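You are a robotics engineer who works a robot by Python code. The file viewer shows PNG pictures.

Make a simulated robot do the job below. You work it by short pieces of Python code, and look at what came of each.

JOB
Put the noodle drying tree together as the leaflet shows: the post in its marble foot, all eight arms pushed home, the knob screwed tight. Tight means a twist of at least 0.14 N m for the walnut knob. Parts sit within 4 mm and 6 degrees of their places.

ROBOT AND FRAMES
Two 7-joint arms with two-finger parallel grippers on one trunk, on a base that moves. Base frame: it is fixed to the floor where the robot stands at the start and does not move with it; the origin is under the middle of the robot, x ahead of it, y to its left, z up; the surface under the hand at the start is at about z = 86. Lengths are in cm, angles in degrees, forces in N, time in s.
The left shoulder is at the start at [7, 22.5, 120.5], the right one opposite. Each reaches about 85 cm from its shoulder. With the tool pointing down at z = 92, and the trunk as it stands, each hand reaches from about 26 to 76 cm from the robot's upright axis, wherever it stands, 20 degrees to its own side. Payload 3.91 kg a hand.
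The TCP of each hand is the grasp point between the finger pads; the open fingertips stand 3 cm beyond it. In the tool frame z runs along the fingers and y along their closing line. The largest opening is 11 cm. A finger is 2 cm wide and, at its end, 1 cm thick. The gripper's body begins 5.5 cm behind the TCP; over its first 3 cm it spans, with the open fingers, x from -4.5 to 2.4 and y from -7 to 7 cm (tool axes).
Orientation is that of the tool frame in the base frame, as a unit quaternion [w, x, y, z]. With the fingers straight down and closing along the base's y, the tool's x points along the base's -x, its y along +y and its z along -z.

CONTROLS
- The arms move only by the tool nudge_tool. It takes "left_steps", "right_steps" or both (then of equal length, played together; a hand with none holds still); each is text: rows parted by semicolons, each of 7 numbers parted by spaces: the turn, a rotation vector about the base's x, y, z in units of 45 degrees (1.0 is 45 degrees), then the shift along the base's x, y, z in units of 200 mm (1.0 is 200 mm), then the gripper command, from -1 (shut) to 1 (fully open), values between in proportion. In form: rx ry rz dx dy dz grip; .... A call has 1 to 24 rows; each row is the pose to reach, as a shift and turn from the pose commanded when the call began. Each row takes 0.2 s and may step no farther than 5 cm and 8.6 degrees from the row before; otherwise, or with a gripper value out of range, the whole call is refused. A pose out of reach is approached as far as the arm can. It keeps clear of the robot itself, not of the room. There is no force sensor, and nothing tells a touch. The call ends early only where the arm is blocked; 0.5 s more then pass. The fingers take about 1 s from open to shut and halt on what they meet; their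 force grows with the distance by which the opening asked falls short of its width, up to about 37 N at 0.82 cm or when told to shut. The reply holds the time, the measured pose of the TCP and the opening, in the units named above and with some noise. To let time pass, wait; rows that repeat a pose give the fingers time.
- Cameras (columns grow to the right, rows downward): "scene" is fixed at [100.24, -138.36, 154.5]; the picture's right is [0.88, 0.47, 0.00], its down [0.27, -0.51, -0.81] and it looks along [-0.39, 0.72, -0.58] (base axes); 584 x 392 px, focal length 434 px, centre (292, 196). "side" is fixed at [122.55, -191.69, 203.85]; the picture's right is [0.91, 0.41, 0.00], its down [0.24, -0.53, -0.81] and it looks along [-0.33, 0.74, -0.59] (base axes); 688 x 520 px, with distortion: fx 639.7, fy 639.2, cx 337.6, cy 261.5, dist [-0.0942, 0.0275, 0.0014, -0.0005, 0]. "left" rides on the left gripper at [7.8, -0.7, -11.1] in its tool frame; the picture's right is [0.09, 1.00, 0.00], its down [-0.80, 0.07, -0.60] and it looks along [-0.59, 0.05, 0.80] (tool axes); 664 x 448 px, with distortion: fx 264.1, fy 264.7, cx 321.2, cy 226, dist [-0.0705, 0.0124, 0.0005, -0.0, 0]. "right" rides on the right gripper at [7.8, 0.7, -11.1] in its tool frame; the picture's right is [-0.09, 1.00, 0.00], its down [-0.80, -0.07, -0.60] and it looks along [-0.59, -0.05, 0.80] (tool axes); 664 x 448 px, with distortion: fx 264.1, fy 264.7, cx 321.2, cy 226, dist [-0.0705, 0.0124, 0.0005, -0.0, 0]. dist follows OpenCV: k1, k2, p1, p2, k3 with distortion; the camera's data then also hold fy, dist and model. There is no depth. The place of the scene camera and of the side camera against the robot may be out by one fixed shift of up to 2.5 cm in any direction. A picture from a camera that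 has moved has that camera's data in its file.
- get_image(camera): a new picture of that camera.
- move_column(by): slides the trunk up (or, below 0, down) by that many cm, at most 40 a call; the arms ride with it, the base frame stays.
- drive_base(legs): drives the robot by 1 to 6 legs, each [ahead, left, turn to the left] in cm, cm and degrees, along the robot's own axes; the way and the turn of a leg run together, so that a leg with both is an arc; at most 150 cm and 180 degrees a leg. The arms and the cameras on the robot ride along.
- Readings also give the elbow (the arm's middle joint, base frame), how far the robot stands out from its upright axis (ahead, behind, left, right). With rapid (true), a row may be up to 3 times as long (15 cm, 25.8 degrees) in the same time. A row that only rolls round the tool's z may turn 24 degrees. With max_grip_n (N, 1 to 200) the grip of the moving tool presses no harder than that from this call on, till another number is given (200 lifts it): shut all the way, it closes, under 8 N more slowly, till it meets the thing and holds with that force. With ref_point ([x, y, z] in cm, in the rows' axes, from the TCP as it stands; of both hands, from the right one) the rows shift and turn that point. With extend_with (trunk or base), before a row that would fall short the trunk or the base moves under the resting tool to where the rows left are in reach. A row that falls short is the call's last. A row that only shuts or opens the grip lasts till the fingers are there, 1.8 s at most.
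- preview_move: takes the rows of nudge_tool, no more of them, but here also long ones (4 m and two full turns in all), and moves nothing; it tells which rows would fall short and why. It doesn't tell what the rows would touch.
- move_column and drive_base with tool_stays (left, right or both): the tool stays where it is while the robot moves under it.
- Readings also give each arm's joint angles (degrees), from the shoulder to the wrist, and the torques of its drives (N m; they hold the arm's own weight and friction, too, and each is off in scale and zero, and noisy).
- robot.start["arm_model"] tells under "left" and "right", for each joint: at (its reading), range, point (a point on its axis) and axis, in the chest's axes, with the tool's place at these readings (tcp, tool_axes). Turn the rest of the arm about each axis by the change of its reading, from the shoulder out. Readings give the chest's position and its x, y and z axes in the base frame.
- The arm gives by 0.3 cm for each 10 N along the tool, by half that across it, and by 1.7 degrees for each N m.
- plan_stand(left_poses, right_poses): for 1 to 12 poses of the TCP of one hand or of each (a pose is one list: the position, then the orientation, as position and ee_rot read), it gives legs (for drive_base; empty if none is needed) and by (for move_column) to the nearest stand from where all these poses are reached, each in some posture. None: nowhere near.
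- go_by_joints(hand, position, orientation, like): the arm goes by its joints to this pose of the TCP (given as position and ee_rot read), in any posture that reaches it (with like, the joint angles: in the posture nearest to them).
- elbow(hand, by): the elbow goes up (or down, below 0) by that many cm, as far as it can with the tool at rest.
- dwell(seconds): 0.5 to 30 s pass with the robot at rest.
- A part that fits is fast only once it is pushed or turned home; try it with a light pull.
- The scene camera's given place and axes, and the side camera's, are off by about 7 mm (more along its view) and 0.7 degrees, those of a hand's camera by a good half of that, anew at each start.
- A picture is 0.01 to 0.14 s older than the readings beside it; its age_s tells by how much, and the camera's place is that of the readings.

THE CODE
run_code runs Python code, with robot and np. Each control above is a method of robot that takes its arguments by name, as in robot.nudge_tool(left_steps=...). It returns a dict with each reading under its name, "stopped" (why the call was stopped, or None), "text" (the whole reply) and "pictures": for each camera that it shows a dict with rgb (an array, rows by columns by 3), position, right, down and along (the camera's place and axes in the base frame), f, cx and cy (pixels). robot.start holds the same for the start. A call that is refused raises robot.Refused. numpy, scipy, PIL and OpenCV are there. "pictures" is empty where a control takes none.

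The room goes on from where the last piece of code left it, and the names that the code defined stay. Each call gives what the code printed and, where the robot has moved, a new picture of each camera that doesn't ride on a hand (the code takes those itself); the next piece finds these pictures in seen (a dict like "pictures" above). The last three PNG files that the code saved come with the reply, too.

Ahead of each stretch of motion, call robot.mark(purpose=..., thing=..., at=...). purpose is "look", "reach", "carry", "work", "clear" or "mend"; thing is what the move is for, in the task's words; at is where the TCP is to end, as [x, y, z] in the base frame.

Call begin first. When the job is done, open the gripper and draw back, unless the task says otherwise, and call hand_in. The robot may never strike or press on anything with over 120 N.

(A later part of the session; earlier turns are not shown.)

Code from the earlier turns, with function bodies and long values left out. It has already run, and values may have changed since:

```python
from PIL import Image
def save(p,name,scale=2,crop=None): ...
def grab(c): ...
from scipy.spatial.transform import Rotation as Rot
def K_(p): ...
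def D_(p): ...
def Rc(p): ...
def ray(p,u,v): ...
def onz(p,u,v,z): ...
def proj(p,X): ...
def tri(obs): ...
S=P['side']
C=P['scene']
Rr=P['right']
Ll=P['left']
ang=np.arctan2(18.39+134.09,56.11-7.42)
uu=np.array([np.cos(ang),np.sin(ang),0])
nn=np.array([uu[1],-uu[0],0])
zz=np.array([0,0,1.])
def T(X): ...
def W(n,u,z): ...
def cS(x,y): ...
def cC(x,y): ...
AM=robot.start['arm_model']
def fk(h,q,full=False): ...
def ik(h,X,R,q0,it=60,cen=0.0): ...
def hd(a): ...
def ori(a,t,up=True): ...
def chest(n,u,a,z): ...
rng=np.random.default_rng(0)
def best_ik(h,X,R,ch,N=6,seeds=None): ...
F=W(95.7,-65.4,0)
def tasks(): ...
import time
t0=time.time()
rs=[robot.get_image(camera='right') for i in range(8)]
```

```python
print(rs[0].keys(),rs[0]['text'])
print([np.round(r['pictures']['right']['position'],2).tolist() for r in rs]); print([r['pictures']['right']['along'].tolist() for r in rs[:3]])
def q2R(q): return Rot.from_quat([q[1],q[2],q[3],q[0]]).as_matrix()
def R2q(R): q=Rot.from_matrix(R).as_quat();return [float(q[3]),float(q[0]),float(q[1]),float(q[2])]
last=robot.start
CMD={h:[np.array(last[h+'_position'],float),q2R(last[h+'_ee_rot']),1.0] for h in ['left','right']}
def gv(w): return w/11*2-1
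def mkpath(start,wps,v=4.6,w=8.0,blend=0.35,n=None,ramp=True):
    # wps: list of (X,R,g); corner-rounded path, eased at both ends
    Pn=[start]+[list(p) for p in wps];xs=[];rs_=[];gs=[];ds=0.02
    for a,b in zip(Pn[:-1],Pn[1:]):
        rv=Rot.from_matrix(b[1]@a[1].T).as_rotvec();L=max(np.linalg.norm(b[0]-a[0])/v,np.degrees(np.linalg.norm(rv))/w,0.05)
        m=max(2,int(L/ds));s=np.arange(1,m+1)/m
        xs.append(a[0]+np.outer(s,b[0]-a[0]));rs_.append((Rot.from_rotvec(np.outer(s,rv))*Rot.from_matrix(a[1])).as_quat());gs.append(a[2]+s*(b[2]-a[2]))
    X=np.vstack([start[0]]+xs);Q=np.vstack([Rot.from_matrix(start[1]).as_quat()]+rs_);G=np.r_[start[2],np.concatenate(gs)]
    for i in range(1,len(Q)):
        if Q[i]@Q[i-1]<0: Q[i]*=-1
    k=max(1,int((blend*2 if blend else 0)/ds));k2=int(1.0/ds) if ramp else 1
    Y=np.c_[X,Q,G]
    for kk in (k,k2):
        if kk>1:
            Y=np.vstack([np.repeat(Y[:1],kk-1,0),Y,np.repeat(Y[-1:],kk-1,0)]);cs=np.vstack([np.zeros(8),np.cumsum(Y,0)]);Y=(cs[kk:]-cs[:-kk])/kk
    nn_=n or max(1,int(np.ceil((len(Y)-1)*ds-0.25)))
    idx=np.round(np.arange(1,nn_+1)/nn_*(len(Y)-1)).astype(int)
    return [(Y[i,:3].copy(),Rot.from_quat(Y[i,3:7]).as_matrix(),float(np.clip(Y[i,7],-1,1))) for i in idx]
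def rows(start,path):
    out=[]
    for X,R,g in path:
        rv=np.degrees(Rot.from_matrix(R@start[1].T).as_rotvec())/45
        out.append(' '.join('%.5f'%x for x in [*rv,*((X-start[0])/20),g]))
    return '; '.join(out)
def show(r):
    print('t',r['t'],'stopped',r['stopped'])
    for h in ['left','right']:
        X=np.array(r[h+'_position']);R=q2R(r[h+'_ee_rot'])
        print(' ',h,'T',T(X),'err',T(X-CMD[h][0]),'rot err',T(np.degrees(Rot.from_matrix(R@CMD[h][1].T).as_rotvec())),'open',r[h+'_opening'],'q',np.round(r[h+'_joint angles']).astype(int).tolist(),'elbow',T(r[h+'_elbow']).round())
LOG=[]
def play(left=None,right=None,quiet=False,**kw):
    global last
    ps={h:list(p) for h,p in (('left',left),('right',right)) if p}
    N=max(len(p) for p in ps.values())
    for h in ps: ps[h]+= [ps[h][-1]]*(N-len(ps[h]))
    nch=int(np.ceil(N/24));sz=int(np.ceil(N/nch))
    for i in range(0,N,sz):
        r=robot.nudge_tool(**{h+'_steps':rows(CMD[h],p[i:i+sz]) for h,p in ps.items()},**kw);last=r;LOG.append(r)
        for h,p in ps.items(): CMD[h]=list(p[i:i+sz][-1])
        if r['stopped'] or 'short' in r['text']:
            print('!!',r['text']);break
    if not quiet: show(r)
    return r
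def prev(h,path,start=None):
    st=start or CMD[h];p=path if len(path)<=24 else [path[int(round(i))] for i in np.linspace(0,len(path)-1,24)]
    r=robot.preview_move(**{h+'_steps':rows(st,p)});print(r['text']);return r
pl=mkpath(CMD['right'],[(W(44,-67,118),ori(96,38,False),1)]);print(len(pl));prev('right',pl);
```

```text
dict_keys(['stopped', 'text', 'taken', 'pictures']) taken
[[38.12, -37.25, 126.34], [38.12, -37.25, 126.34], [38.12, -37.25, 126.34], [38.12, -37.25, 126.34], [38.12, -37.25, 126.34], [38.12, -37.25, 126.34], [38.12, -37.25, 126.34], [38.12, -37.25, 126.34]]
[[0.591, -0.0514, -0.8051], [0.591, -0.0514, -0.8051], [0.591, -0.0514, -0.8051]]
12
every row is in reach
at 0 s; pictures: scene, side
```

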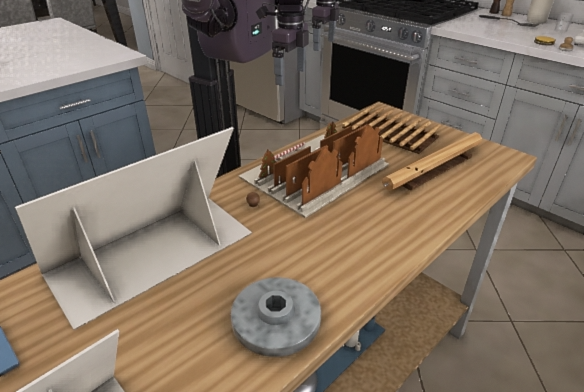

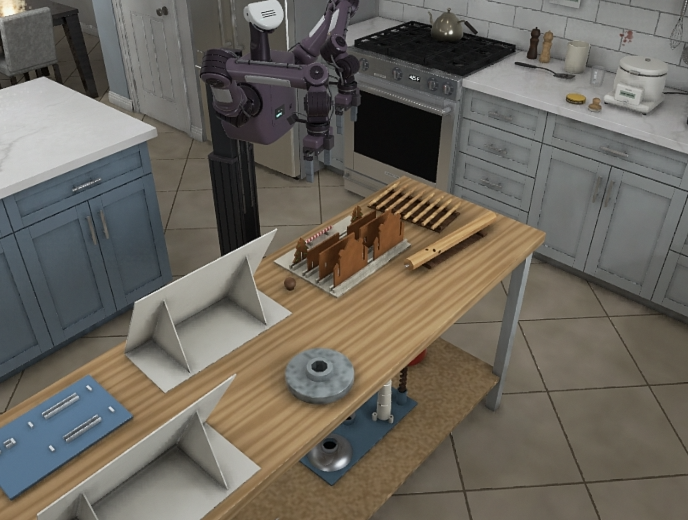

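```python
tg=W(43,-67,116)
robot.mark(purpose='look',thing='leaflet',at=tg.tolist())
play(right=mkpath(CMD['right'],[(tg,ori(96,34,False),1)]))
PL=grab('right')
im=Image.fromarray(PL['rgb']).rotate(180).crop((100,150,600,448));im.resize((1500,894),Image.LANCZOS).save('leaf.png')
```

```text
t 3.5 stopped None
  left T [ 35.04  13.73 112.07] err [ 0.02  0.03 -0.01] rot err [0. 0. 0.] open 11.0 q [146, 17, -115, 114, -61, 46, -172] elbow [ 14.  36. 144.]
  right T [ 42.92 -67.06 115.92] err [-0.08 -0.06 -0.08] rot err [-0.16 -0.03 -0.25] open 11.02 q [53, 135, -60, 79, -59, 35, 83] elbow [  6. -45. 133.]
at 4 s; pictures: scene, side, leaf.png
```

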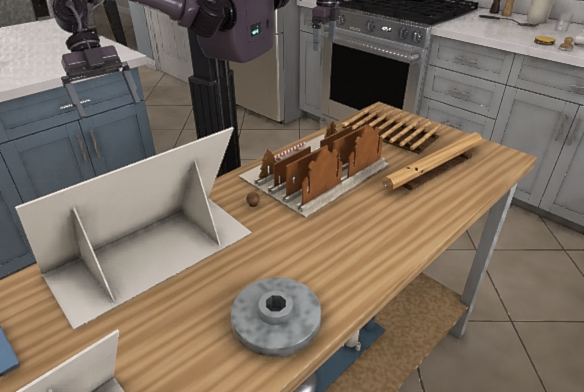

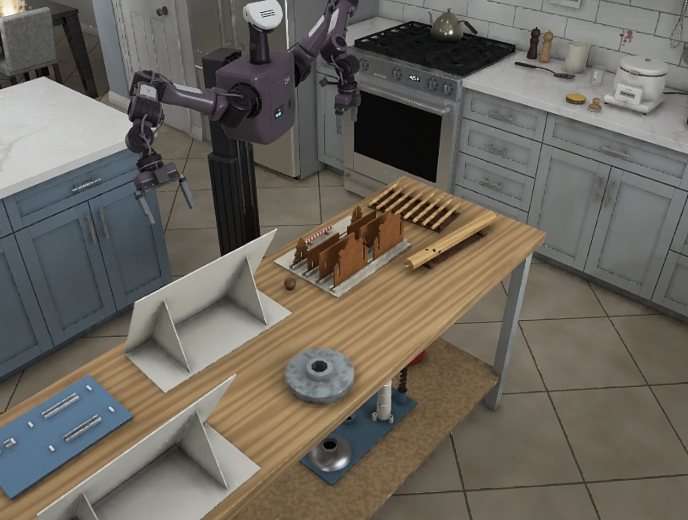

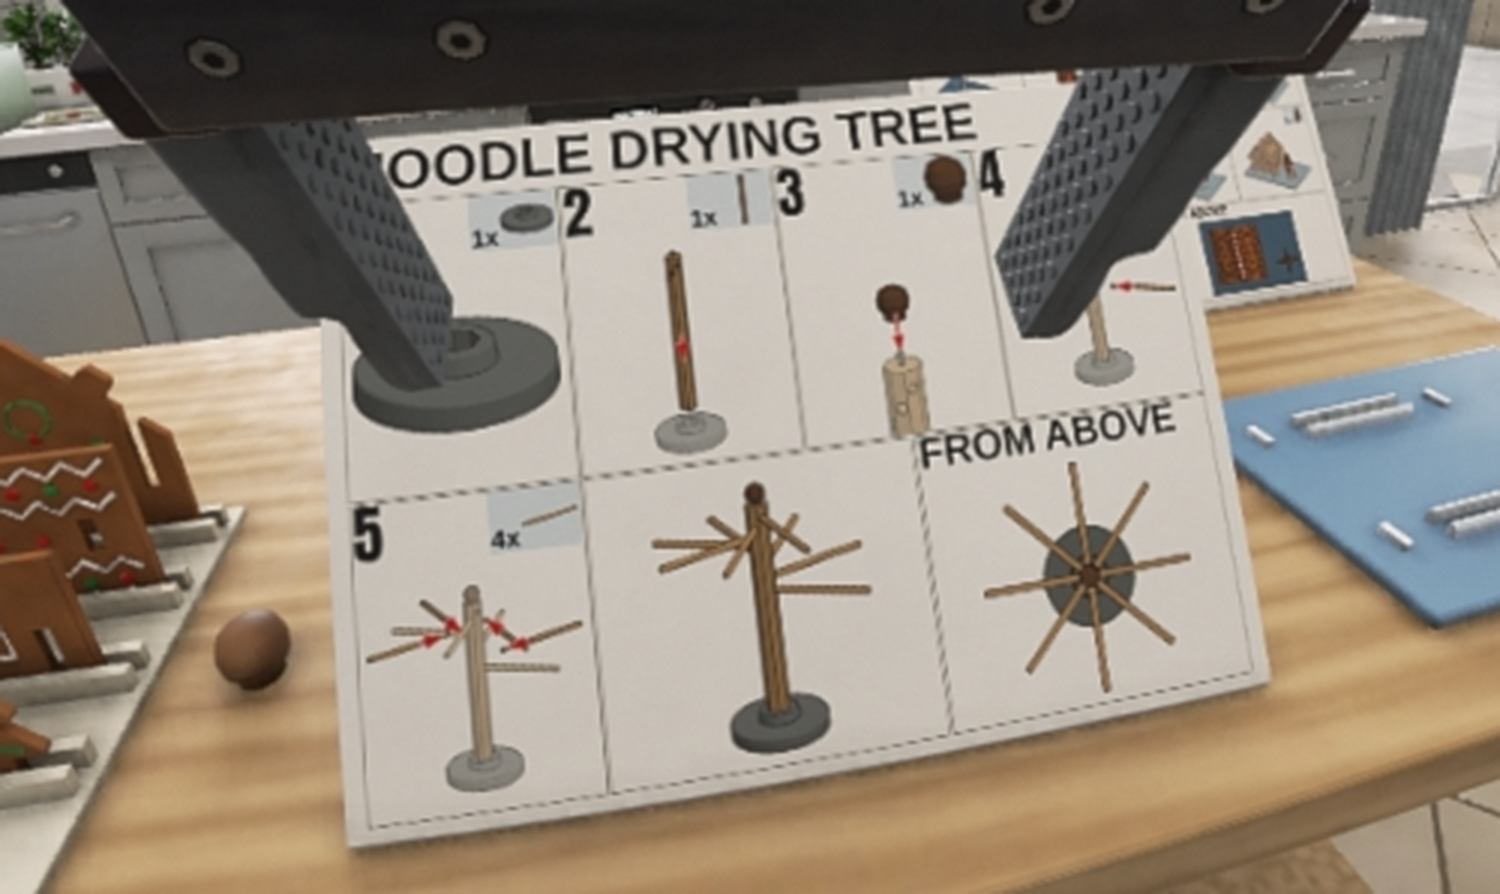

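```python
ST=(135.5,-25,220)
def basepose(n,u,a):
    f=hd(a);return W(n,u,0),np.array([f,np.cross(zz,f),zz]).T
o1,R1=basepose(*ST)
Xg=W(88.7,8,116);Rg=ori(6,0)
Xl=R1.T@(Xg-o1);Rl=R1.T@Rg;print(Xl)
pl=mkpath(CMD['right'],[(Xl,Rl,1)]);prev('right',pl)
def leg(a,b):
    oa,Ra=basepose(*a);ob,Rb=basepose(*b);d=(Ra.T@(ob-oa))[:2];th=np.radians(a[2]-b[2])
    V=np.eye(2) if abs(th)<1e-6 else np.array([[np.sin(th),-(1-np.cos(th))],[1-np.cos(th),np.sin(th)]])/th
    v=np.linalg.solve(V,d);return [round(float(v[0]),1),round(float(v[1]),1),round(float(np.degrees(th)),1)]
def sim(a,l):
    o,R=basepose(*a);out=[]
    for i in range(50):
        R2=R@Rot.from_euler('z',l[2]/100,degrees=True).as_matrix();o=o+R2@[l[0]/50,l[1]/50,0];R=R@Rot.from_euler('z',l[2]/50,degrees=True).as_matrix();out.append(T(o)[:2])
    return np.array(out)
def dtab(p): return np.hypot(np.maximum(np.maximum(46.5-p[:,0],p[:,0]-106.5),0),np.maximum(p[:,1]-33,0))
WP=[(0,0,72.3),(40,69,145),(114,70,160),(141,30,220),ST]
for a,b in zip(WP[:-1],WP[1:]):
    l=leg(a,b);s=sim(a,l);print(l,s[-1],dtab(s).min(),s.max(0))
robot.mark(purpose='reach',thing='post',at=Xg.tolist())
play(right=pl);print(last['stands out'],last['robot x, y, heading'])
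```

```text
[  4.8  -57.06 116.  ]
right hand would fall short: row 6, 7, 8, 9, 10 (row 6: joint 2, 5 at its end (1 is at the shoulder); short by 1.2 cm and 3.0 degrees; another posture of the arm reaches the last pose; with extend_with the robot looks for a place from which the rows are in reach)
[16.9, 83.7, -72.7] [39.97 69.04] 34.54366632676101 [39.97 69.04]
[33.4, 66.3, -15.0] [114.02  69.98] 36.55723401069281 [114.02  71.94]
[36.3, 35.1, -60.0] [140.99  30.04] 33.2009401061743 [140.99  69.55]
[45.7, 31.1, 0.0] [135.45 -25.  ] 28.94858841832516 [140.89  28.9 ]
!! t: 5.2
left_position: [37.49, 2.34, 112.04]
left_ee_rot: [-0.001, -0.001, 1.0, 0.0]
left_opening: 11.0
left_joint angles: [146.4, 16.8, -114.8, 113.9, -60.8, 46.4, -172.6]
left_joint torques: [13.58, 2.61, 3.14, -6.84, -0.07, -0.02, -0.01]
left_elbow: [23.86, 29.31, 144.46]
right_position: [11.44, -65.54, 116.01]
right_ee_rot: [0.129, -0.085, 0.988, -0.027]
right_opening: 11.02
right_joint angles: [52.9, 146.9, -57.1, 92.8, -83.6, 39.8, 41.5]
right_joint torques: [-4.29, 8.09, 7.87, -4.03, 0.27, 0.23, 0.01]
right_elbow: [-11.47, -40.16, 135.94]
right hand out of reach, approached as far as the arm can: row 6 (row 6: joint 2, 5 at its end (1 is at the shoulder); short by 1.3 cm and 3.0 degrees)
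right joints allow a turn about the tool's z of: [130.0, -210.0]
trunk travel left (down, up): [-70.0, 24.0]
robot x, y, heading: [-0.15, 0.08, 0.2]
stands out: [42.2, 26.5, 35.9, 72.6]
chest position: [0.17, -0.3, 120.44]
chest axes: [[1.0, 0.0, -0.0017], [0.0, 1.0, 0.0021], [0.0017, -0.0021, 1.0]]
t 5.2 stopped None
  left T [ 35.    13.63 112.04] err [-0.02 -0.07 -0.04] rot err [0. 0. 0.] open 11.0 q [146, 17, -115, 114, -61, 46, -173] elbow [ 14.  35. 144.]
  right T [ 30.83 -58.95 116.01] err [ 8.9  -6.06  0.01] rot err [  5.93 -14.05 -24.02] open 11.02 q [53, 147, -57, 93, -84, 40, 42] elbow [  1. -42. 136.]
[42.2, 26.5, 35.9, 72.6] [-0.15, 0.08, 0.2]
at 5 s; pictures: scene, side
```

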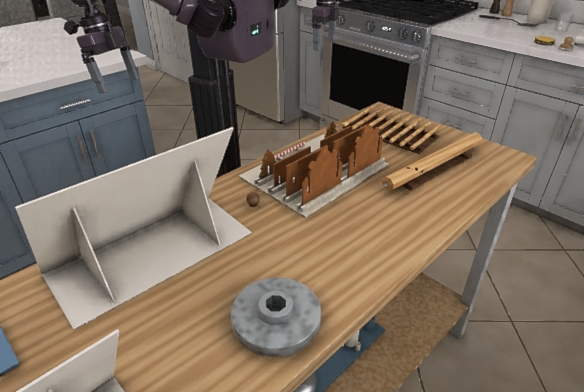

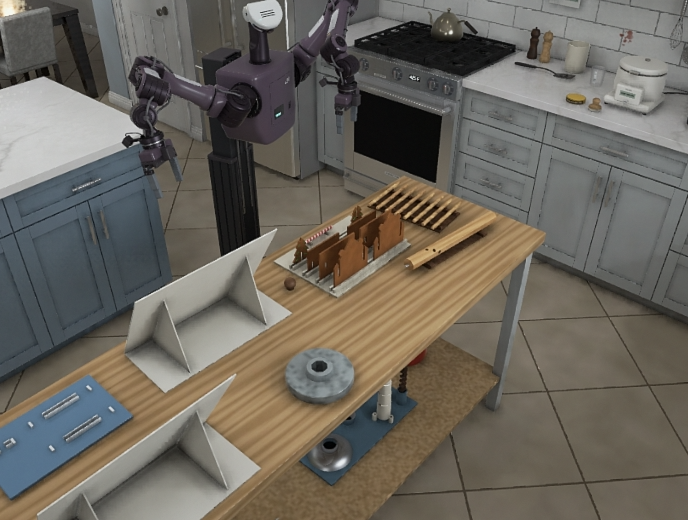

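```python
def sync(hs=('left','right')):
    for h in hs: CMD[h][0]=np.array(last[h+'_position'],float);CMD[h][1]=q2R(last[h+'_ee_rot'])
sync(['right'])
def pv(h,wps,st=None,dz=0):
    # preview a list of table-frame poses as if the robot stood at st with the trunk dz higher
    if st is not None:
        o,R=basepose(*st);x,y,a=last['robot x, y, heading'];Rn=Rot.from_euler('z',a,degrees=True).as_matrix();on=np.array([x,y,0])
        wps=[(on+Rn@R.T@(X-o)-dz*zz,Rn@R.T@Rr_,g) for X,Rr_,g in wps]
    r=robot.preview_move(**{h+'_steps':rows(CMD[h],wps)});return r
def margin_scan(h,X,R,ch):
    q,e,m=best_ik(h,X,R,ch);return q.round().tolist(),round(e,1),round(m)
ch=chest(*ST,120.5)
for z in (90,100,105,110,116): print(z,margin_scan('right',W(88.7,8,z),ori(6,0),ch))
seq=[(W(88.7,8,106),ori(6,0),1),(W(88.6,6,90),ori(6,0),1),(W(88.6,4,100),ori(6,0),1),(W(90,-15,112),ori(-45,45,False),1),(W(92,-40,116),ori(-130,80,False),1),(F+116*zz,ori(-170,90,False),1),(F+108*zz,ori(-170,90,False),1)]
for a,b in zip(seq[:-1],seq[1:]): print(np.degrees(Rot.from_matrix(b[1]@a[1].T).magnitude()))
for X,R,g in seq: print(T(X),T(R[:,0]),T(R[:,2]),margin_scan('right',X,R,ch))
r=pv('right',seq[:3],ST);print(r.keys(),r['text'])
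```

```text
90 ([4.0, 140.0, -95.0, 120.0, -1.0, 20.0, 52.0], np.float64(0.0), 7)
100 ([68.0, 147.0, -80.0, 115.0, -84.0, 16.0, 26.0], np.float64(1.5), 0)
105 ([57.0, 147.0, -72.0, 112.0, -84.0, 26.0, 25.0], np.float64(2.9), 0)
110 ([46.0, 147.0, -66.0, 106.0, -84.0, 36.0, 22.0], np.float64(4.7), 0)
116 ([33.0, 147.0, -64.0, 94.0, -84.0, 49.0, 13.0], np.float64(7.5), 0)
0.0
0.0
133.12600961719187
90.6388155726717
41.181343351053606
0.0
[ 88.7   8.  106. ] [0.1  0.99 0.  ] [ 0.  0. -1.] ([55.0, 147.0, -71.0, 111.0, -84.0, 28.0, 25.0], np.float64(3.2), 0)
[88.6  6.  90. ] [0.1  0.99 0.  ] [ 0.  0. -1.] ([8.0, 141.0, -92.0, 123.0, -7.0, 18.0, 52.0], np.float64(0.0), 6)
[ 88.6   4.  100. ] [0.1  0.99 0.  ] [ 0.  0. -1.] ([70.0, 147.0, -77.0, 123.0, -84.0, 15.0, 34.0], np.float64(0.8), 0)
[ 90. -15. 112.] [ 0.5  -0.5  -0.71] [-0.5   0.5  -0.71] ([9.0, 147.0, 2.0, 144.0, -84.0, 25.0, -128.0], np.float64(5.2), 0)
[ 92. -40. 116.] [ 0.13  0.11 -0.98] [-0.75 -0.63 -0.17] ([21.0, 6.0, -5.0, 144.0, -84.0, -113.0, 95.0], np.float64(8.3), 0)
[ 95.7 -65.4 116. ] [ 0.  0. -1.] [-0.17 -0.98 -0.  ] ([19.0, 21.0, -20.0, 125.0, -20.0, -39.0, 39.0], np.float64(0.0), 19)
[ 95.7 -65.4 108. ] [ 0.  0. -1.] [-0.17 -0.98 -0.  ] ([41.0, 51.0, -65.0, 121.0, 17.0, -28.0, 53.0], np.float64(0.0), 23)
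dict_keys(['stopped', 'text', 'right hand would fall short', 'pictures']) right hand would fall short: row 1, 2, 3 (row 1: joint 2, 5 at its end (1 is at the shoulder); short by 14.5 cm and 28.0 degrees; another posture of the arm reaches the last pose; with extend_with the robot looks for a place from which the rows are in reach)
at 5 s; pictures: scene, side
```

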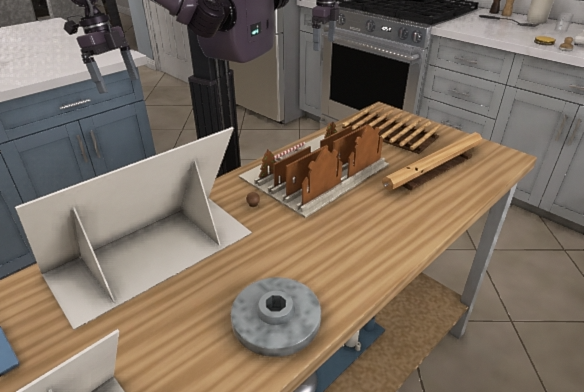

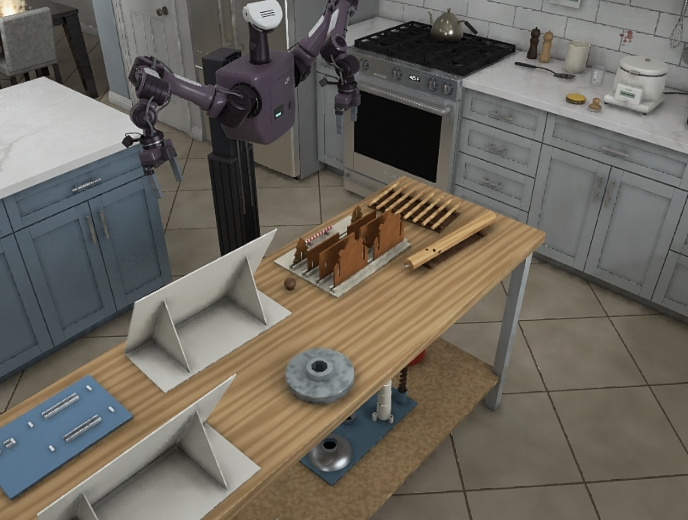

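```python
def follow(h,path,ch,q0,cen=0.15):
    o,Rc_=ch;q=np.array(q0,float);out=[]
    for X,R,g in path:
        q,e,m=ik(h,Rc_.T@(X-o),Rc_.T@R,q,20,cen);out.append((q.copy(),e,m))
    return out
def cyc(n,a,zh,th=35):
    A=[(W(n,16,89.5),ori(5,th),0),(W(n,16,95),ori(5,th),0),(W(min(n,66)+2,6,108),ori(-25,th),0),(W(66,-22,121),ori(-90,th),0)]
    if a<0: A+=[(W(72,-42,zh+3),ori(-150,th),0)]
    else: A+=[(W(80,-42,zh+3),ori(-125 if a>20 else -140,th),0)]
    A+=[(F+14*hd(a)+zh*zz,ori(a-180,th),0),(F+9.5*hd(a)+zh*zz,ori(a-180,th),0)]
    return A
t0=time.time()
for st,tz in [((135.5,-25,220),114),((135.5,-25,220),122),((135.5,-20,220),122),((135.5,-20,205),122),((135.5,-25,235),120)]:
    ch=chest(*st,tz);print(st,tz)
    for n,a,zh in [(53.5,0,122),(79,0,122),(79,45,126),(79,-45,118)]:
        A=cyc(n,a,zh)[::-1]
        q0,e,m=best_ik('right',A[0][0],A[0][1],ch,seeds=[[136,31,-99,93,-67,27,-60],[60,40,-60,90,-30,30,-100]])
        p=mkpath(list(A[0]),A[1:],v=8,w=14);res=follow('right',p,ch,q0)
        print('  ',n,a,zh,'maxerr %.1f minmarg %.0f'%(max(r[1] for r in res),min(r[2] for r in res)),q0.round(),res[len(res)//2][0].round(),res[-1][0].round(),round(res[-1][1],1))
print(time.time()-t0)
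```

```text
(135.5, -25, 220) 114
   53.5 0 122 maxerr 11.1 minmarg 0 [ 142.   44. -100.  103.  -73.   29.  -59.] [ 170.   72. -147.   75.  -84.  -16.  -39.] [  79.   62. -147.    4.  -70.   31.    8.] 4.8
   79 0 122 maxerr 17.7 minmarg 0 [ 142.   44. -100.  103.  -73.   29.  -59.] [ 170.   69. -147.   80.  -84.  -11.  -35.] [ 134.  147. -118.  104.   48. -115. -130.] 0.7
   79 45 126 maxerr 17.8 minmarg 0 [ 161.   13. -111.   93.  -79.   33.  -10.] [ 170.   68. -147.   81.  -84.   -9.  -36.] [ 134.  147. -118.  104.   48. -115. -130.] 0.7
   79 -45 118 maxerr 17.8 minmarg 0 [ 137.   35. -119.   76.  -65.   60. -119.] [ 170.   61. -147.   84.  -84.    0.  -39.] [ 134.  147. -118.  104.   48. -115. -130.] 0.7
(135.5, -25, 220) 122
   53.5 0 122 maxerr 10.7 minmarg 0 [131.  50. -97. 114. -69.  18. -56.] [ 170.   86. -147.   84.  -84.  -28.  -37.] [  59.   58. -147.    2.  -56.   45.   26.] 5.1
   79 0 122 maxerr 14.3 minmarg 0 [131.  50. -97. 114. -69.  18. -56.] [ 170.   84. -147.   90.  -84.  -24.  -34.] [ 15. 118. -76.  97. -55.  -3.  47.] 0.0
   79 45 126 maxerr 13.9 minmarg 0 [ 153.   17. -109.  106.  -76.   23.    1.] [ 170.   82. -147.   91.  -84.  -21.  -35.] [ 15. 118. -77.  97. -55.  -3.  47.] 0.0
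   79 -45 118 maxerr 14.1 minmarg 0 [ 125.   42. -111.   84.  -64.   48. -119.] [ 170.   75. -147.   95.  -84.  -11.  -36.] [ 15. 118. -77.  97. -55.  -3.  47.] 0.0
(135.5, -20, 220) 122
   53.5 0 122 maxerr 8.3 minmarg 0 [129.  41. -98. 104. -67.  17. -57.] [ 170.   85. -147.   91.  -84.  -25.  -30.] [  66.   55. -147.    4.  -64.   39.   23.] 4.5
   79 0 122 maxerr 16.1 minmarg 0 [129.  41. -98. 104. -67.  17. -57.] [ 170.   81. -147.   97.  -84.  -20.  -27.] [  7. 117. -65. 102. -59.  -3.  54.] 0.0
   79 45 126 maxerr 16.1 minmarg 0 [ 149.    9. -111.   95.  -74.   22.   -2.] [ 170.   79. -147.   97.  -84.  -17.  -27.] [  7. 117. -65. 102. -60.  -3.  54.] 0.0
   79 -45 118 maxerr 15.3 minmarg 0 [ 123.   32. -113.   73.  -60.   51. -118.] [ 166.   66. -147.   97.  -84.   -5.  -27.] [  6. 118. -65. 102. -59.  -3.  55.] 0.0
(135.5, -20, 205) 122
   53.5 0 122 maxerr 16.8 minmarg 0 [ 135.   62. -100.  116.  -77.   15.  -55.] [ 170.   84. -147.   57.  -84.  -35.  -49.] [ 170.  113. -121.   20.  -14.  -77.  -80.] 0.3
   79 0 122 maxerr 20.8 minmarg 0 [ 135.   62. -100.  116.  -77.   15.  -55.] [ 170.   86. -147.   67.  -84.  -35.  -44.] [ 153.  106. -147.    2.  -84.  -43.  -16.] 11.8
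   79 45 126 maxerr 20.6 minmarg 0 [ 156.   24. -118.  108.  -80.   22.    3.] [ 170.   85. -147.   69.  -84.  -32.  -44.] [ 153.  106. -147.    2.  -84.  -43.  -16.] 11.8
   79 -45 118 maxerr 20.7 minmarg 0 [ 129.   58. -111.   87.  -73.   41. -121.] [ 170.   81. -147.   77.  -84.  -23.  -46.] [ 153.  106. -147.    2.  -84.  -43.  -16.] 11.8
(135.5, -25, 235) 120
   53.5 0 122 maxerr 7.1 minmarg 0 [129.  29. -95.  99. -63.  23. -61.] [ 153.   55. -143.   89.  -84.   -2.  -18.] [  88.   47. -147.   22.  -65.   21.   22.] 7.1
   79 0 122 maxerr 11.4 minmarg 0 [129.  29. -95.  99. -63.  23. -61.] [ 159.   54. -145.   97.  -84.    1.  -16.] [-14. 112. -28.  95. -71.  -6.  47.] 0.0
   79 45 126 maxerr 11.4 minmarg 0 [ 150.    3. -103.   91.  -72.   26.   -7.] [ 157.   54. -142.   96.  -84.    1.  -19.] [-16. 114. -28.  96. -70.  -4.  48.] 0.0
   79 -45 118 maxerr 11.4 minmarg 0 [ 125.   16. -116.   66.  -52.   61. -117.] [ 150.   54. -130.   93.  -84.    2.  -29.] [ -2. 106. -32.  94. -79. -12.  43.] 0.0
6.140240430831909
at 5 s; pictures: none, as the robot has not moved
```

```python
def rotm(ax,a):
    a=np.asarray(a,float);return Rot.from_rotvec(np.outer(a.ravel(),ax)).as_matrix().reshape(a.shape+(3,3))
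RG=np.array(AM['right']['range'])
J7=np.radians(np.arange(-172,173,3.0));J6=np.radians(np.arange(-115,116,5.0))
R0=np.diag([-1.,1,-1]);M7=rotm([0,0,-1],-J7);M6=rotm([0,-1,0],-J6)
up_=np.array([2.1,0,-30.]);fo_=np.array([-1.89,0,-28.51])
L1=np.linalg.norm(up_);L2=np.linalg.norm(fo_);off=np.arctan2(2.1,30)+np.arctan2(1.89,28.51)
def sols(h,X,R):
    if h=='left':
        Mx=np.diag([1.,-1,1]);X=Mx@X-[0,-0.25,0]*np.array(1);R=Mx@R@Mx
    S0=np.array([6.58,-22.34,0.07]);W6=X-19*R[:,2];R7=R@R0.T;R6=R7@M7
    def ev(R5):
        W5=W6+7.5*R5[...,:,2];v=S0-W5;D=np.linalg.norm(v,axis=-1)
        c=(D*D-L1*L1-L2*L2)/(2*L1*L2);ok=np.abs(c)<1;j4=np.arccos(np.clip(c,-1,1))+off
        # shoulder in forearm frame
        sx=-fo_[0]-(np.cos(j4)*up_[0]+np.sin(j4)*up_[2]);sz=-fo_[2]-(-np.sin(j4)*up_[0]+np.cos(j4)*up_[2])
        vl=np.einsum('...ji,...j->...i',R5,v);return vl[...,0]-sx,ok,j4,vl,sz
    f,ok,_,_,_=ev(R6[:,None]@M6[None])
    i,j=np.nonzero((f[:,:-1]*f[:,1:]<0)&(ok[:,:-1]|ok[:,1:]))
    if len(i)==0: return np.zeros((0,7)),np.zeros(0),np.zeros((0,3))
    j6=J6[j]+(J6[1]-J6[0])*f[i,j]/(f[i,j]-f[i,j+1]);R5=R6[i]@rotm([0,-1,0],-j6)
    f,ok,j4,vl,sz=ev(R5)
    j5=np.arctan2(-vl[:,1]*np.sign(sz),vl[:,2]*np.sign(sz))
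    R3=R5@rotm([-1,0,0],-j5)@rotm([0,-1,0],-j4)
    e=-Rot.from_matrix(R3).as_euler('YXZ')
    e2=np.c_[e[:,0]+np.pi,np.pi-e[:,1],e[:,2]+np.pi]
    rest=np.c_[j4,j5,j6,J7[i]];Q=np.degrees(np.r_[np.c_[e,rest][ok],np.c_[e2,rest][ok]]);Q=(Q+180)%360-180
    E=S0+R3@up_;E=np.r_[E[ok],E[ok]]
    m=np.minimum(Q-RG[:,0],RG[:,1]-Q).min(1);k=m>=0
    if h=='left': E=E*[1,-1,1]
    return Q[k],m[k],E[k]
for h in ['right','left']:
    q=np.array([50,40,-30,80,20,-40,50.]);X,R=fk(h,q);Q,m,E=sols(h,X,R);print(h,len(Q),Q[np.abs(Q-q).max(1).argmin()])
import warnings;warnings.filterwarnings('ignore')
def dp(h,path,ch,q0=None,thr=22):
    o,Rc_=ch;Ss=[sols(h,Rc_.T@(X-o),Rc_.T@R) for X,R,g in path]
    if min(len(s[0]) for s in Ss)==0: return -2,[i for i,s in enumerate(Ss) if len(s[0])==0]
    V=Ss[0][1].copy();bk=[];Cc=np.zeros(len(V))
    if q0 is not None: V=np.where(np.abs(Ss[0][0]-q0).max(1)<thr,V,-1)
    for a,b in zip(Ss[:-1],Ss[1:]):
        d=np.abs(b[0][:,None]-a[0][None]).max(2);Vv=np.where(d<thr,np.minimum(V[None],b[1][:,None]),-1);cc=Cc[None]+d*d*0.02-b[1][:,None]
        k=(Vv-1e-4*cc).argmax(1);r_=np.arange(len(k));V=Vv[r_,k];Cc=cc[r_,k];bk.append(k)
    k=(V-1e-4*Cc).argmax();v=V[k];out=[Ss[-1][0][k]]
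    for s,b in zip(Ss[-2::-1],bk[::-1]): k=b[k];out.append(s[0][k])
    return v,np.array(out[::-1])
t0=time.time()
for st in [(135.5,-25,220),(135.5,-15,220),(135.5,-25,240),(135.5,-15,200)]:
  for tz in (115,125,135,144):
    ch=chest(*st,tz);o=[]
    for n,a,zh in [(53.5,0,122),(66,0,122),(79,0,122),(79,45,126),(79,-45,118)]:
        A=cyc(n,a,zh);p=mkpath(list(A[0]),A[1:],v=5,w=8);v,Q=dp('right',p,ch);o.append(round(v))
    print(st,tz,o, Q[[0,len(Q)//2,-1]].round().tolist() if v>=0 else '')
print(time.time()-t0)
```

```text
right 82 [ 50.01  40.11 -29.87  80.03  19.95 -39.83  50.  ]
left 83 [ 49.8   40.01 -29.6   79.98  19.93 -39.71  50.  ]
(135.5, -25, 220) 115 [-1, 3, 4, -2, 4] [[23.0, 129.0, -74.0, 102.0, -65.0, 1.0, 41.0], [11.0, 133.0, 6.0, 101.0, -70.0, 22.0, -40.0], [-51.0, 143.0, 74.0, 73.0, -78.0, 53.0, -127.0]]
(135.5, -25, 220) 125 [-2, 11, 12, -1, 10] [[16.0, 115.0, -78.0, 95.0, -55.0, -4.0, 47.0], [14.0, 128.0, -6.0, 113.0, -59.0, 10.0, -34.0], [-53.0, 137.0, 61.0, 88.0, -54.0, 48.0, -115.0]]
(135.5, -25, 220) 135 [-2, 12, 12, -1, 9] [[-16.0, 100.0, -58.0, 83.0, -45.0, -5.0, 53.0], [10.0, 120.0, -15.0, 117.0, -52.0, -4.0, -34.0], [-55.0, 138.0, 46.0, 93.0, -34.0, 42.0, -109.0]]
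(135.5, -25, 220) 144 [-2, 2, 12, -1, 6] [[143.0, 141.0, -141.0, 64.0, -48.0, -64.0, -22.0], [16.0, 103.0, -26.0, 116.0, -53.0, -20.0, -43.0], [100.0, 46.0, -113.0, 88.0, -46.0, 30.0, -124.0]]
(135.5, -15, 220) 115 [-1, -1, -1, -1, -1] 
(135.5, -15, 220) 125 [-1, 1, 1, -1, -1] 
(135.5, -15, 220) 135 [-2, -1, 2, -1, -1] 
(135.5, -15, 220) 144 [-2, -1, -1, 4, 4] [[55.0, 12.0, 123.0, 77.0, 39.0, 2.0, 149.0], [130.0, -14.0, 141.0, 110.0, 25.0, -7.0, 26.0], [104.0, -15.0, 142.0, 51.0, 78.0, 10.0, -28.0]]
(135.5, -25, 240) 115 [-2, -1, -1, -1, -1] 
(135.5, -25, 240) 125 [-2, -1, -1, -1, -1] 
(135.5, -25, 240) 135 [-2, 1, -1, -1, -1] 
(135.5, -25, 240) 144 [-2, -2, 12, 12, 12] [[63.0, 61.0, -124.0, 58.0, -57.0, -11.0, 44.0], [106.0, 57.0, -113.0, 100.0, -56.0, -20.0, -43.0], [96.0, 11.0, -110.0, 62.0, -49.0, 40.0, -130.0]]
(135.5, -15, 200) 115 [1, -1, -1, -2, -1] 
(135.5, -15, 200) 125 [-1, 4, 4, -1, 4] [[23.0, 123.0, -103.0, 103.0, -43.0, 0.0, 59.0], [34.0, 132.0, -28.0, 114.0, -65.0, 8.0, -31.0], [-44.0, 124.0, 50.0, 86.0, -58.0, 44.0, -115.0]]
(135.5, -15, 200) 135 [-2, 14, 14, -1, 14] [[15.0, 104.0, -105.0, 91.0, -33.0, -0.0, 68.0], [39.0, 124.0, -44.0, 119.0, -59.0, -7.0, -31.0], [-43.0, 126.0, 30.0, 92.0, -32.0, 41.0, -106.0]]
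(135.5, -15, 200) 144 [-2, 14, 14, -1, 16] [[-15.0, 86.0, -78.0, 74.0, -31.0, 1.0, 71.0], [53.0, 114.0, -67.0, 118.0, -54.0, -21.0, -37.0], [84.0, 64.0, -88.0, 84.0, -60.0, 21.0, -130.0]]
6.479818820953369
at 5 s; pictures: none, as the robot has not moved
```

```python
def oriR(a,t,roll=0):
    return Rot.from_rotvec(np.radians(roll)*hd(a)).as_matrix()@ori(a,t)
def bm(h,X,R,ch):
    o,Rc_=ch;Q,m,E=sols(h,Rc_.T@(X-o),Rc_.T@R)
    return (round(m.max()),Q[m.argmax()].round().astype(int).tolist()) if len(m) else (-2,None)
print('NEAR SIDE')
FA=W(88,-24,0)
for st in [(17.5,-10,90),(17.5,-5,80),(17.5,-15,100)]:
  for tz in (125,135):
    ch=chest(*st,tz);o=[]
    for n,a,zh in [(53.5,-30,122),(66,-30,118),(79,-30,126),(79,15,126),(66,-75,122)]:
        A=[(W(n,16,89.5),ori(5,35),0),(W(n,16,95),ori(5,35),0),(W(max(n,68),12,112),ori(70,35),0),(FA+15*hd(a)+(zh+2)*zz,ori(a+180,35),0),(FA+9.5*hd(a)+zh*zz,ori(a+180,35),0)]
        p=mkpath(list(A[0]),A[1:],v=5,w=8);v,Q=dp('left',p,ch);o.append(round(v))
        if n==66 and a==-30: Qk=Q
    print(st,tz,o,Qk[[0,len(Qk)//2,-1]].round().tolist() if o[1]>=0 else '','hold',[bm('right',FA+110*zz,ori(a+180,90,False),ch)[0] for a in (-45,-70,-90,-115,-135,-160,-180)])
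print('FAR SIDE')
for st in [(135.5,-20,210),(135.5,-12,215),(135.5,-12,228),(135.5,-20,228),(135.5,-25,210)]:
  for tz in (128,136,144):
    ch=chest(*st,tz)
    print(st,tz,'far pick',[bm('right',W(53.5,15,89.5),oriR(5,35,r),ch)[0] for r in (0,-15,-30)],'near pick',bm('right',W(79,16,89.5),ori(5,35),ch)[0],'ins',[bm('right',F+9.5*hd(a)+122*zz,ori(a-180,35),ch)[0] for a in (-67,-45,-22,0,22,45,67)],'hold',[bm('left',F+110*zz,ori(a+180,90,False),ch)[0] for a in (22,45,67,90,112,135,157)])
print(T(oriR(5,35,-30)[:,2]))
```

```text
NEAR SIDE
(17.5, -10, 90) 125 [2, 3, 5, -2, 3] [[107.0, 13.0, -142.0, 93.0, -75.0, 3.0, 68.0], [142.0, 37.0, -130.0, 119.0, -60.0, -2.0, -10.0], [116.0, 9.0, -109.0, 60.0, -50.0, 31.0, -82.0]] hold [14, 35, 51, 52, 62, 56, 11]
(17.5, -10, 90) 135 [2, 7, 1, -2, 7] [[90.0, 11.0, -140.0, 78.0, -73.0, -6.0, 65.0], [122.0, 41.0, -125.0, 118.0, -59.0, -20.0, -13.0], [103.0, 11.0, -104.0, 63.0, -49.0, 18.0, -88.0]] hold [24, 29, 47, 63, 66, 41, -2]
(17.5, -5, 80) 125 [3, 4, -1, -2, -2] [[104.0, -9.0, -139.0, 77.0, -76.0, 12.0, 65.0], [134.0, 17.0, -120.0, 107.0, -59.0, 1.0, -7.0], [119.0, -19.0, -131.0, 40.0, -21.0, 50.0, -58.0]] hold [12, 33, 41, 45, 56, 59, 26]
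(17.5, -5, 80) 135 [5, 5, 1, -2, -2] [[85.0, -10.0, -137.0, 60.0, -77.0, -1.0, 59.0], [120.0, 16.0, -122.0, 107.0, -55.0, -13.0, -7.0], [106.0, -18.0, -123.0, 41.0, -32.0, 37.0, -73.0]] hold [15, 33, 51, 55, 66, 51, -2]
(17.5, -15, 100) 125 [-2, -1, 4, -2, -1]  hold [11, 29, 41, 51, 52, 40, -2]
(17.5, -15, 100) 135 [-1, 4, 10, -2, 4] [[89.0, 37.0, -136.0, 89.0, -74.0, -18.0, 62.0], [130.0, 70.0, -133.0, 127.0, -65.0, -25.0, -25.0], [109.0, 36.0, -111.0, 82.0, -46.0, 16.0, -85.0]] hold [0, 22, 35, 45, 45, 13, -2]
FAR SIDE
(135.5, -20, 210) 128 far pick [-2, -2, -2] near pick 34 ins [14, 25, 25, 25, 19, 19, 15] hold [19, 31, 46, 52, 48, 34, -2]
(135.5, -20, 210) 136 far pick [-2, -2, -2] near pick 46 ins [19, 28, 31, 22, 19, 19, 15] hold [13, 28, 42, 47, 43, 26, -2]
(135.5, -20, 210) 144 far pick [-2, -2, -2] near pick 46 ins [23, 33, 35, 23, 20, 17, 15] hold [7, 24, 37, 41, 35, -2, -2]
(135.5, -12, 215) 128 far pick [22, -2, -2] near pick 34 ins [7, 28, 32, 30, 28, 21, 6] hold [29, 41, 54, 58, 52, 20, -2]
(135.5, -12, 215) 136 far pick [-2, -2, -2] near pick 29 ins [6, 31, 36, 33, 28, 21, 7] hold [23, 37, 51, 53, 45, -2, -2]
(135.5, -12, 215) 144 far pick [-2, -2, -2] near pick 36 ins [13, 34, 38, 36, 28, 21, 7] hold [18, 33, 43, 45, 25, -2, -2]
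(135.5, -12, 228) 128 far pick [-2, -2, -2] near pick 23 ins [-2, 22, 35, 34, 29, 12, -2] hold [21, 43, 42, 50, 65, 44, -2]
(135.5, -12, 228) 136 far pick [-2, -2, -2] near pick 24 ins [-2, 25, 37, 37, 29, 13, 2] hold [22, 41, 51, 59, 67, 37, -2]
(135.5, -12, 228) 144 far pick [-2, -2, -2] near pick 32 ins [-2, 26, 39, 39, 30, 14, 4] hold [19, 39, 56, 63, 51, -2, -2]
(135.5, -20, 228) 128 far pick [-2, -2, -2] near pick 31 ins [10, 30, 36, 34, 31, 21, 6] hold [10, 32, 34, 39, 51, 59, 27]
(135.5, -20, 228) 136 far pick [-2, -2, -2] near pick 31 ins [10, 33, 37, 36, 31, 21, 5] hold [11, 33, 44, 48, 60, 54, 20]
(135.5, -20, 228) 144 far pick [-2, -2, -2] near pick 40 ins [12, 35, 38, 36, 32, 20, 5] hold [15, 32, 51, 60, 63, 45, -2]
(135.5, -25, 210) 128 far pick [-2, -2, -2] near pick 35 ins [15, 25, 28, 16, 12, 15, 13] hold [14, 24, 43, 48, 49, 39, 15]
(135.5, -25, 210) 136 far pick [-2, -2, -2] near pick 50 ins [20, 25, 25, 13, 9, 16, 16] hold [10, 24, 40, 47, 45, 33, -2]
(135.5, -25, 210) 144 far pick [-2, -2, -2] near pick 53 ins [22, 29, 26, 15, 10, 16, 17] hold [4, 21, 35, 41, 38, 20, -2]
[ 0.46  0.54 -0.71]
at 5 s; pictures: none, as the robot has not moved
```

```python
SP=(116,64,185);ST=(135.5,-17,215)
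def loc(st,X,R):
    o,Rb=basepose(*st);return Rb.T@(X-o),Rb.T@R
Xr,Rr2=loc(SP,W(89,12,114),ori(6,0));print(Xr)
Xlft,Rlft=loc(ST,F+24*hd(90)+112*zz,ori(270,50,False));print(Xlft)
pr=mkpath(CMD['right'],[(np.array([38,-52,114.]),Rot.from_euler('z',5,degrees=True).as_matrix()@Rr2,1),(Xr,Rr2,1)]);plft=mkpath(CMD['left'],[(Xlft,Rlft,1)])
print(len(pr),len(plft))
prev('right',pr);prev('left',plft)
q=np.array(last['right_joint angles']);ch0=(np.array([0.4,-0.2,120.45]),np.eye(3))
print(dp('right',pr,ch0)[0],dp('left',plft,ch0))
seq=[(W(89,12,114),ori(6,0)),(W(88.6,6,90),ori(6,0)),(W(88.6,6,100),ori(6,0)),(W(92,2,114),ori(186,30,False)),(W(97,-4,120),ori(180,90,False))]
seq=[(*loc(SP,X,R),1) for X,R in seq]+[(*loc(ST,F+z*zz,ori(190,90,False)),1) for z in (120,108)]
for s in seq: print(s[0],bm('right',s[0],s[1],ch0))
print(robot.preview_move(right_steps=rows(CMD['right'],[pr[len(pr)//2]]+seq))['text'])
```

```text
[ 54.16 -22.37 114.  ]
[ 48.71  14.82 112.  ]
16 11
right hand would fall short: row 15, 16 (row 15: joint 2, 5 at its end (1 is at the shoulder); short by 3.8 cm and 1.0 degrees; another posture of the arm reaches the last pose; with extend_with the robot looks for a place from which the rows are in reach)
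left hand would fall short: row 4, 5, 6, 7, 8, 9, 10, 11 (row 4: joint 1, 7 at its end (1 is at the shoulder); short by 1.9 cm and 8.0 degrees; another posture of the arm reaches the last pose; with extend_with the robot looks for a place from which the rows are in reach)
-1.0 (np.float64(-1.0), array([[ 165.31,    6.98, -135.81,  117.51,  -25.81,   52.46, -160.  ],
       [ 167.52,    9.21, -138.74,  120.53,  -23.71,   46.94, -166.  ],
       [ 135.92,   30.72, -104.58,  119.43,  -71.17,   28.92,  170.  ],
       [ 140.05,   35.74, -110.18,  123.08,  -64.39,   25.33,  164.  ],
       [ 137.02,   42.64, -108.52,  125.37,  -64.22,   19.6 ,  155.  ],
       [ 139.53,   48.51, -113.76,  127.49,  -58.23,   16.3 ,  146.  ],
       [ 132.01,   56.55, -107.97,  128.04,  -59.04,   12.  ,  134.  ],
       [ 128.02,   63.36, -106.66,  127.98,  -55.66,   10.48,  122.  ],
       [ 124.74,   69.12, -106.56,  126.94,  -50.85,   11.05,  110.  ],
       [ 109.66,   73.87,  -93.09,  124.76,  -49.93,   12.25,   98.  ],
       [ 105.26,   74.75,  -89.1 ,  124.06,  -49.57,   12.85,   95.  ]]))
[ 54.16 -22.37 114.  ] (6, [142, 22, -141, 83, -73, 50, 137])
[ 60.17 -22.24  90.  ] (18, [103, 24, -127, 65, -66, 24, 134])
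[ 60.17 -22.24 100.  ] (14, [117, 22, -132, 68, -70, 34, 134])
[ 63.86 -18.51 114.  ] (19, [131, 30, -122, 85, -65, 11, 146])
[ 69.4 -13.  120. ] (40, [38, 18, -27, 104, 10, -47, 23])
[ 62.48  -4.84 120.  ] (30, [29, 8, -16, 114, -20, -45, 29])
[ 62.48  -4.84 108.  ] (35, [86, 45, -112, 109, 30, -36, 77])
right hand would fall short: row 2, 3, 4, 5, 8 (row 2: joint 2, 5 at its end (1 is at the shoulder); short by 4.7 cm and 1.0 degrees; another posture of the arm reaches the last pose; with extend_with the robot looks for a place from which the rows are in reach)
at 5 s; pictures: scene, side
```

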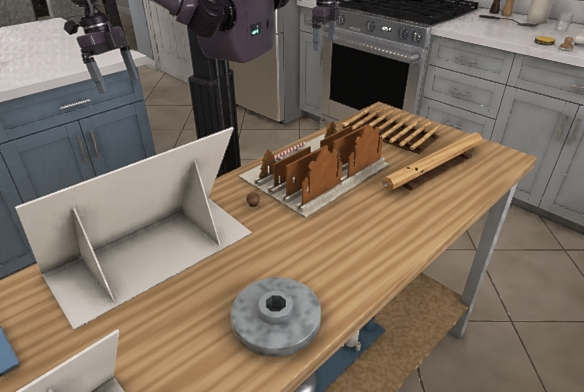

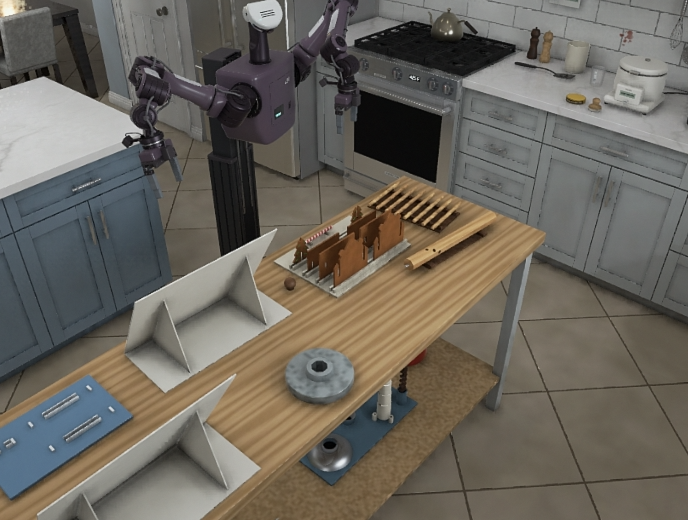

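```python
_sols=sols
SHEET=['A']
def sols(h,X,R):
    Q,m,E=_sols(h,X,R)
    s=(90-Q[:,1]) if SHEET[0]=='A' else (Q[:,1]-90)
    m=np.minimum(m,s*1.2);k=m>=0
    return Q[k],m[k],E[k]
res=[];t0=time.time()
for sh in 'AB':
  SHEET[0]=sh;res=[]
  for u in (-28,-20,-12,-4):
    for a in (200,212,224,236,248):
      for tz in (120,128,136,144):
        ch=chest(135.5,u,a,tz)
        fp=max(bm('right',W(53.5,15,89.5),oriR(5,35,r),ch)[0] for r in (0,15,28))
        mp=max(bm('right',W(64,15,89.5),oriR(5,35,r),ch)[0] for r in (0,15))
        np_=max(bm('right',W(79,16,89.5),oriR(5,35,r),ch)[0] for r in (0,15))
        ins=[bm('right',F+9.5*hd(b)+124*zz,ori(b-180,35),ch)[0] for b in (-45,0,45)]
        res.append((min(fp,mp,np_,max(ins)),u,a,tz,fp,mp,np_,ins))
  res.sort(key=lambda r:-r[0]);print(sh);[print('  ',r) for r in res[:12]]
print(time.time()-t0)
```

```text
A
   (31, -20, 224, 128, 48, 35, 35, [29, 31, 21])
   (31, -12, 212, 136, 40, 41, 33, [30, 31, 20])
   (30, -12, 224, 136, 34, 39, 30, [30, 36, 17])
   (29, -28, 236, 128, 29, 41, 33, [31, 33, 20])
   (28, -28, 224, 128, 37, 43, 37, [28, 24, 18])
   (28, -28, 236, 120, 45, 40, 34, [28, 28, 15])
   (28, -4, 212, 120, 32, 37, 28, [9, 28, 12])
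   (28, -4, 212, 128, 41, 31, 28, [15, 30, 15])
   (27, -20, 212, 136, 28, 49, 32, [27, 24, 20])
   (27, -20, 224, 120, 43, 41, 36, [25, 27, 17])
   (27, -12, 212, 128, 48, 33, 34, [25, 27, 20])
   (27, -12, 224, 120, 36, 38, 27, [14, 32, 13])
B
   (22, -28, 212, 120, 29, 31, 23, [17, 22, -2])
   (22, -20, 200, 128, 22, 22, 30, [26, 19, -2])
   (21, -28, 200, 120, 29, 28, 31, [21, 15, 3])
   (21, -12, 200, 128, 21, 24, 31, [17, 21, -2])
   (19, -28, 200, 128, 21, 23, 19, [28, 6, 2])
   (19, -20, 200, 120, 30, 31, 24, [19, 19, -2])
   (17, -12, 200, 120, 28, 31, 18, [8, 17, -2])
   (15, -20, 212, 120, 25, 31, 22, [5, 15, -2])
   (14, -28, 212, 128, 14, 23, 31, [24, 14, -2])
   (13, -12, 200, 136, 13, 18, 16, [18, 23, -2])
   (12, -20, 212, 128, 12, 23, 31, [13, 19, -2])
   (11, -20, 200, 136, 12, 21, 11, [30, 15, -2])
3.8504390716552734
at 5 s; pictures: none, as the robot has not moved
```

```python
SHEET[0]='A'
def coarse(A,v=6,w=9): return mkpath(list(A[0]),A[1:],v=v,w=w,blend=0.6,ramp=False)
def mkc(p,n,rl,a,zh):
    return [(W(n,16,89.5),oriR(5,35,rl),0),(W(n+1,16,95),oriR(5,35,rl),0),(W(p[0],p[1],p[2]),oriR(p[3],p[4],p[5]),0),(W(p[6],p[7],p[8]),oriR(p[9],p[10],p[11]),0),(F+15*hd(a)+(zh+3)*zz,ori(a-180,35),0),(F+9.5*hd(a)+zh*zz,ori(a-180,35),0)]
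lo=np.array([50,-10,108,-90,25,-30, 55,-45,114,-170,25,-30]);hi=np.array([85,12,118,0,75,30, 90,-20,130,-70,75,30])
t0=time.time()
for st,tz in [((135.5,-20,224),130),((135.5,-14,218),134)]:
    ch=chest(*st,tz);p=np.array([68,4,108,-35,50,0, 70,-28,120,-110,55,0.])
    f=lambda p:dp('right',coarse(mkc(p,79,10,0,124)),ch,thr=25)[0]
    b=f(p);print('init',b)
    for it in range(220):
        c=np.clip(p+(hi-lo)*0.2*rng.normal(size=12)*(rng.random(12)<0.4),lo,hi);v=f(c)
        if v>b-0.01: p,b=c,v
    print(st,tz,round(b),p.round(),[round(dp('right',coarse(mkc(p,n,rl,a,zh)),ch,thr=25)[0]) for n,rl,a,zh in [(53.5,25,0,122),(66,10,0,118),(79,10,45,126),(79,10,-45,118)]])
    print(dp('right',coarse(mkc(p,79,10,0,124)),ch,thr=25)[1].round()[::2])
print(time.time()-t0)
```

```text
init -1.0
(135.5, -20, 224) 130 22 [ 68.  12. 108. -90.  75.  25.  55. -41. 117. -91.  53.  29.] [25, 24, 15, 22]
[[ -34.   17.   52.  107.   -2.  -93.  -76.]
 [ -38.   15.   55.  116.   -4.  -86.  -82.]
 [ -42.   12.   57.  121.   -5.  -70.  -88.]
 [ -38.    7.   63.  122.  -11.  -52. -100.]
 [ -30.    4.   73.  118.  -27.  -34. -109.]
 [ -27.    9.   80.  111.  -41.  -17. -115.]
 [ -24.   12.   71.  117.  -40.  -26. -112.]
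 [ -18.   21.   53.  120.  -34.  -43. -106.]
 [  -4.   32.   33.  114.  -29.  -56. -100.]
 [  20.   39.    9.  100.  -30.  -64.  -91.]
 [  45.   44.  -16.   85.  -44.  -59.  -70.]
 [  73.   64.  -59.   97.  -57.  -37.  -43.]
 [ 108.   67.  -97.  108.  -55.  -22.  -40.]
 [ 127.   63. -113.  114.  -54.   -9.  -43.]
 [ 129.   57. -107.  116.  -59.    2.  -49.]
 [ 139.   47. -114.  116.  -54.   17.  -52.]
 [ 135.   35. -117.  108.  -47.   16.  -52.]]
init -1.0
(135.5, -14, 218) 134 23 [ 63.  12. 110. -90.  75.  30.  63. -45. 114. -84.  71.  30.] [24, 24, -1, 23]
[[ -38.   16.   45.  106.    8.  -91.  -73.]
 [ -43.   17.   42.  114.   35.  -85. -100.]
 [ -40.   10.   48.  118.   23.  -69. -106.]
 [ -34.    2.   59.  120.    2.  -51. -109.]
 [ -38.    6.   65.  116.  -13.  -33. -103.]
 [ -33.   10.   73.  109.  -28.  -16. -109.]
 [ -35.   13.   58.  117.  -13.  -24. -109.]
 [ -35.   29.   33.  120.   16.  -39. -112.]
 [ -15.   55.   -4.  113.   46.  -57. -112.]
 [  32.   55.  -52.   98.   58.  -71. -112.]
 [  58.   47.  -74.   85.   30.  -79.  -82.]
 [  60.   55.  -69.   99.   -9.  -76.  -61.]
 [  81.   58.  -83.  107.  -46.  -63.  -34.]
 [  97.   59.  -95.  114.  -53.  -47.  -34.]
 [ 108.   58. -100.  117.  -57.  -31.  -40.]
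 [ 120.   54. -106.  117.  -57.  -12.  -46.]
 [ 131.   45. -114.  113.  -54.    8.  -52.]
 [ 125.   35. -114.  102.  -50.    9.  -55.]]
45.01267051696777
at 5 s; pictures: none, as the robot has not moved
```

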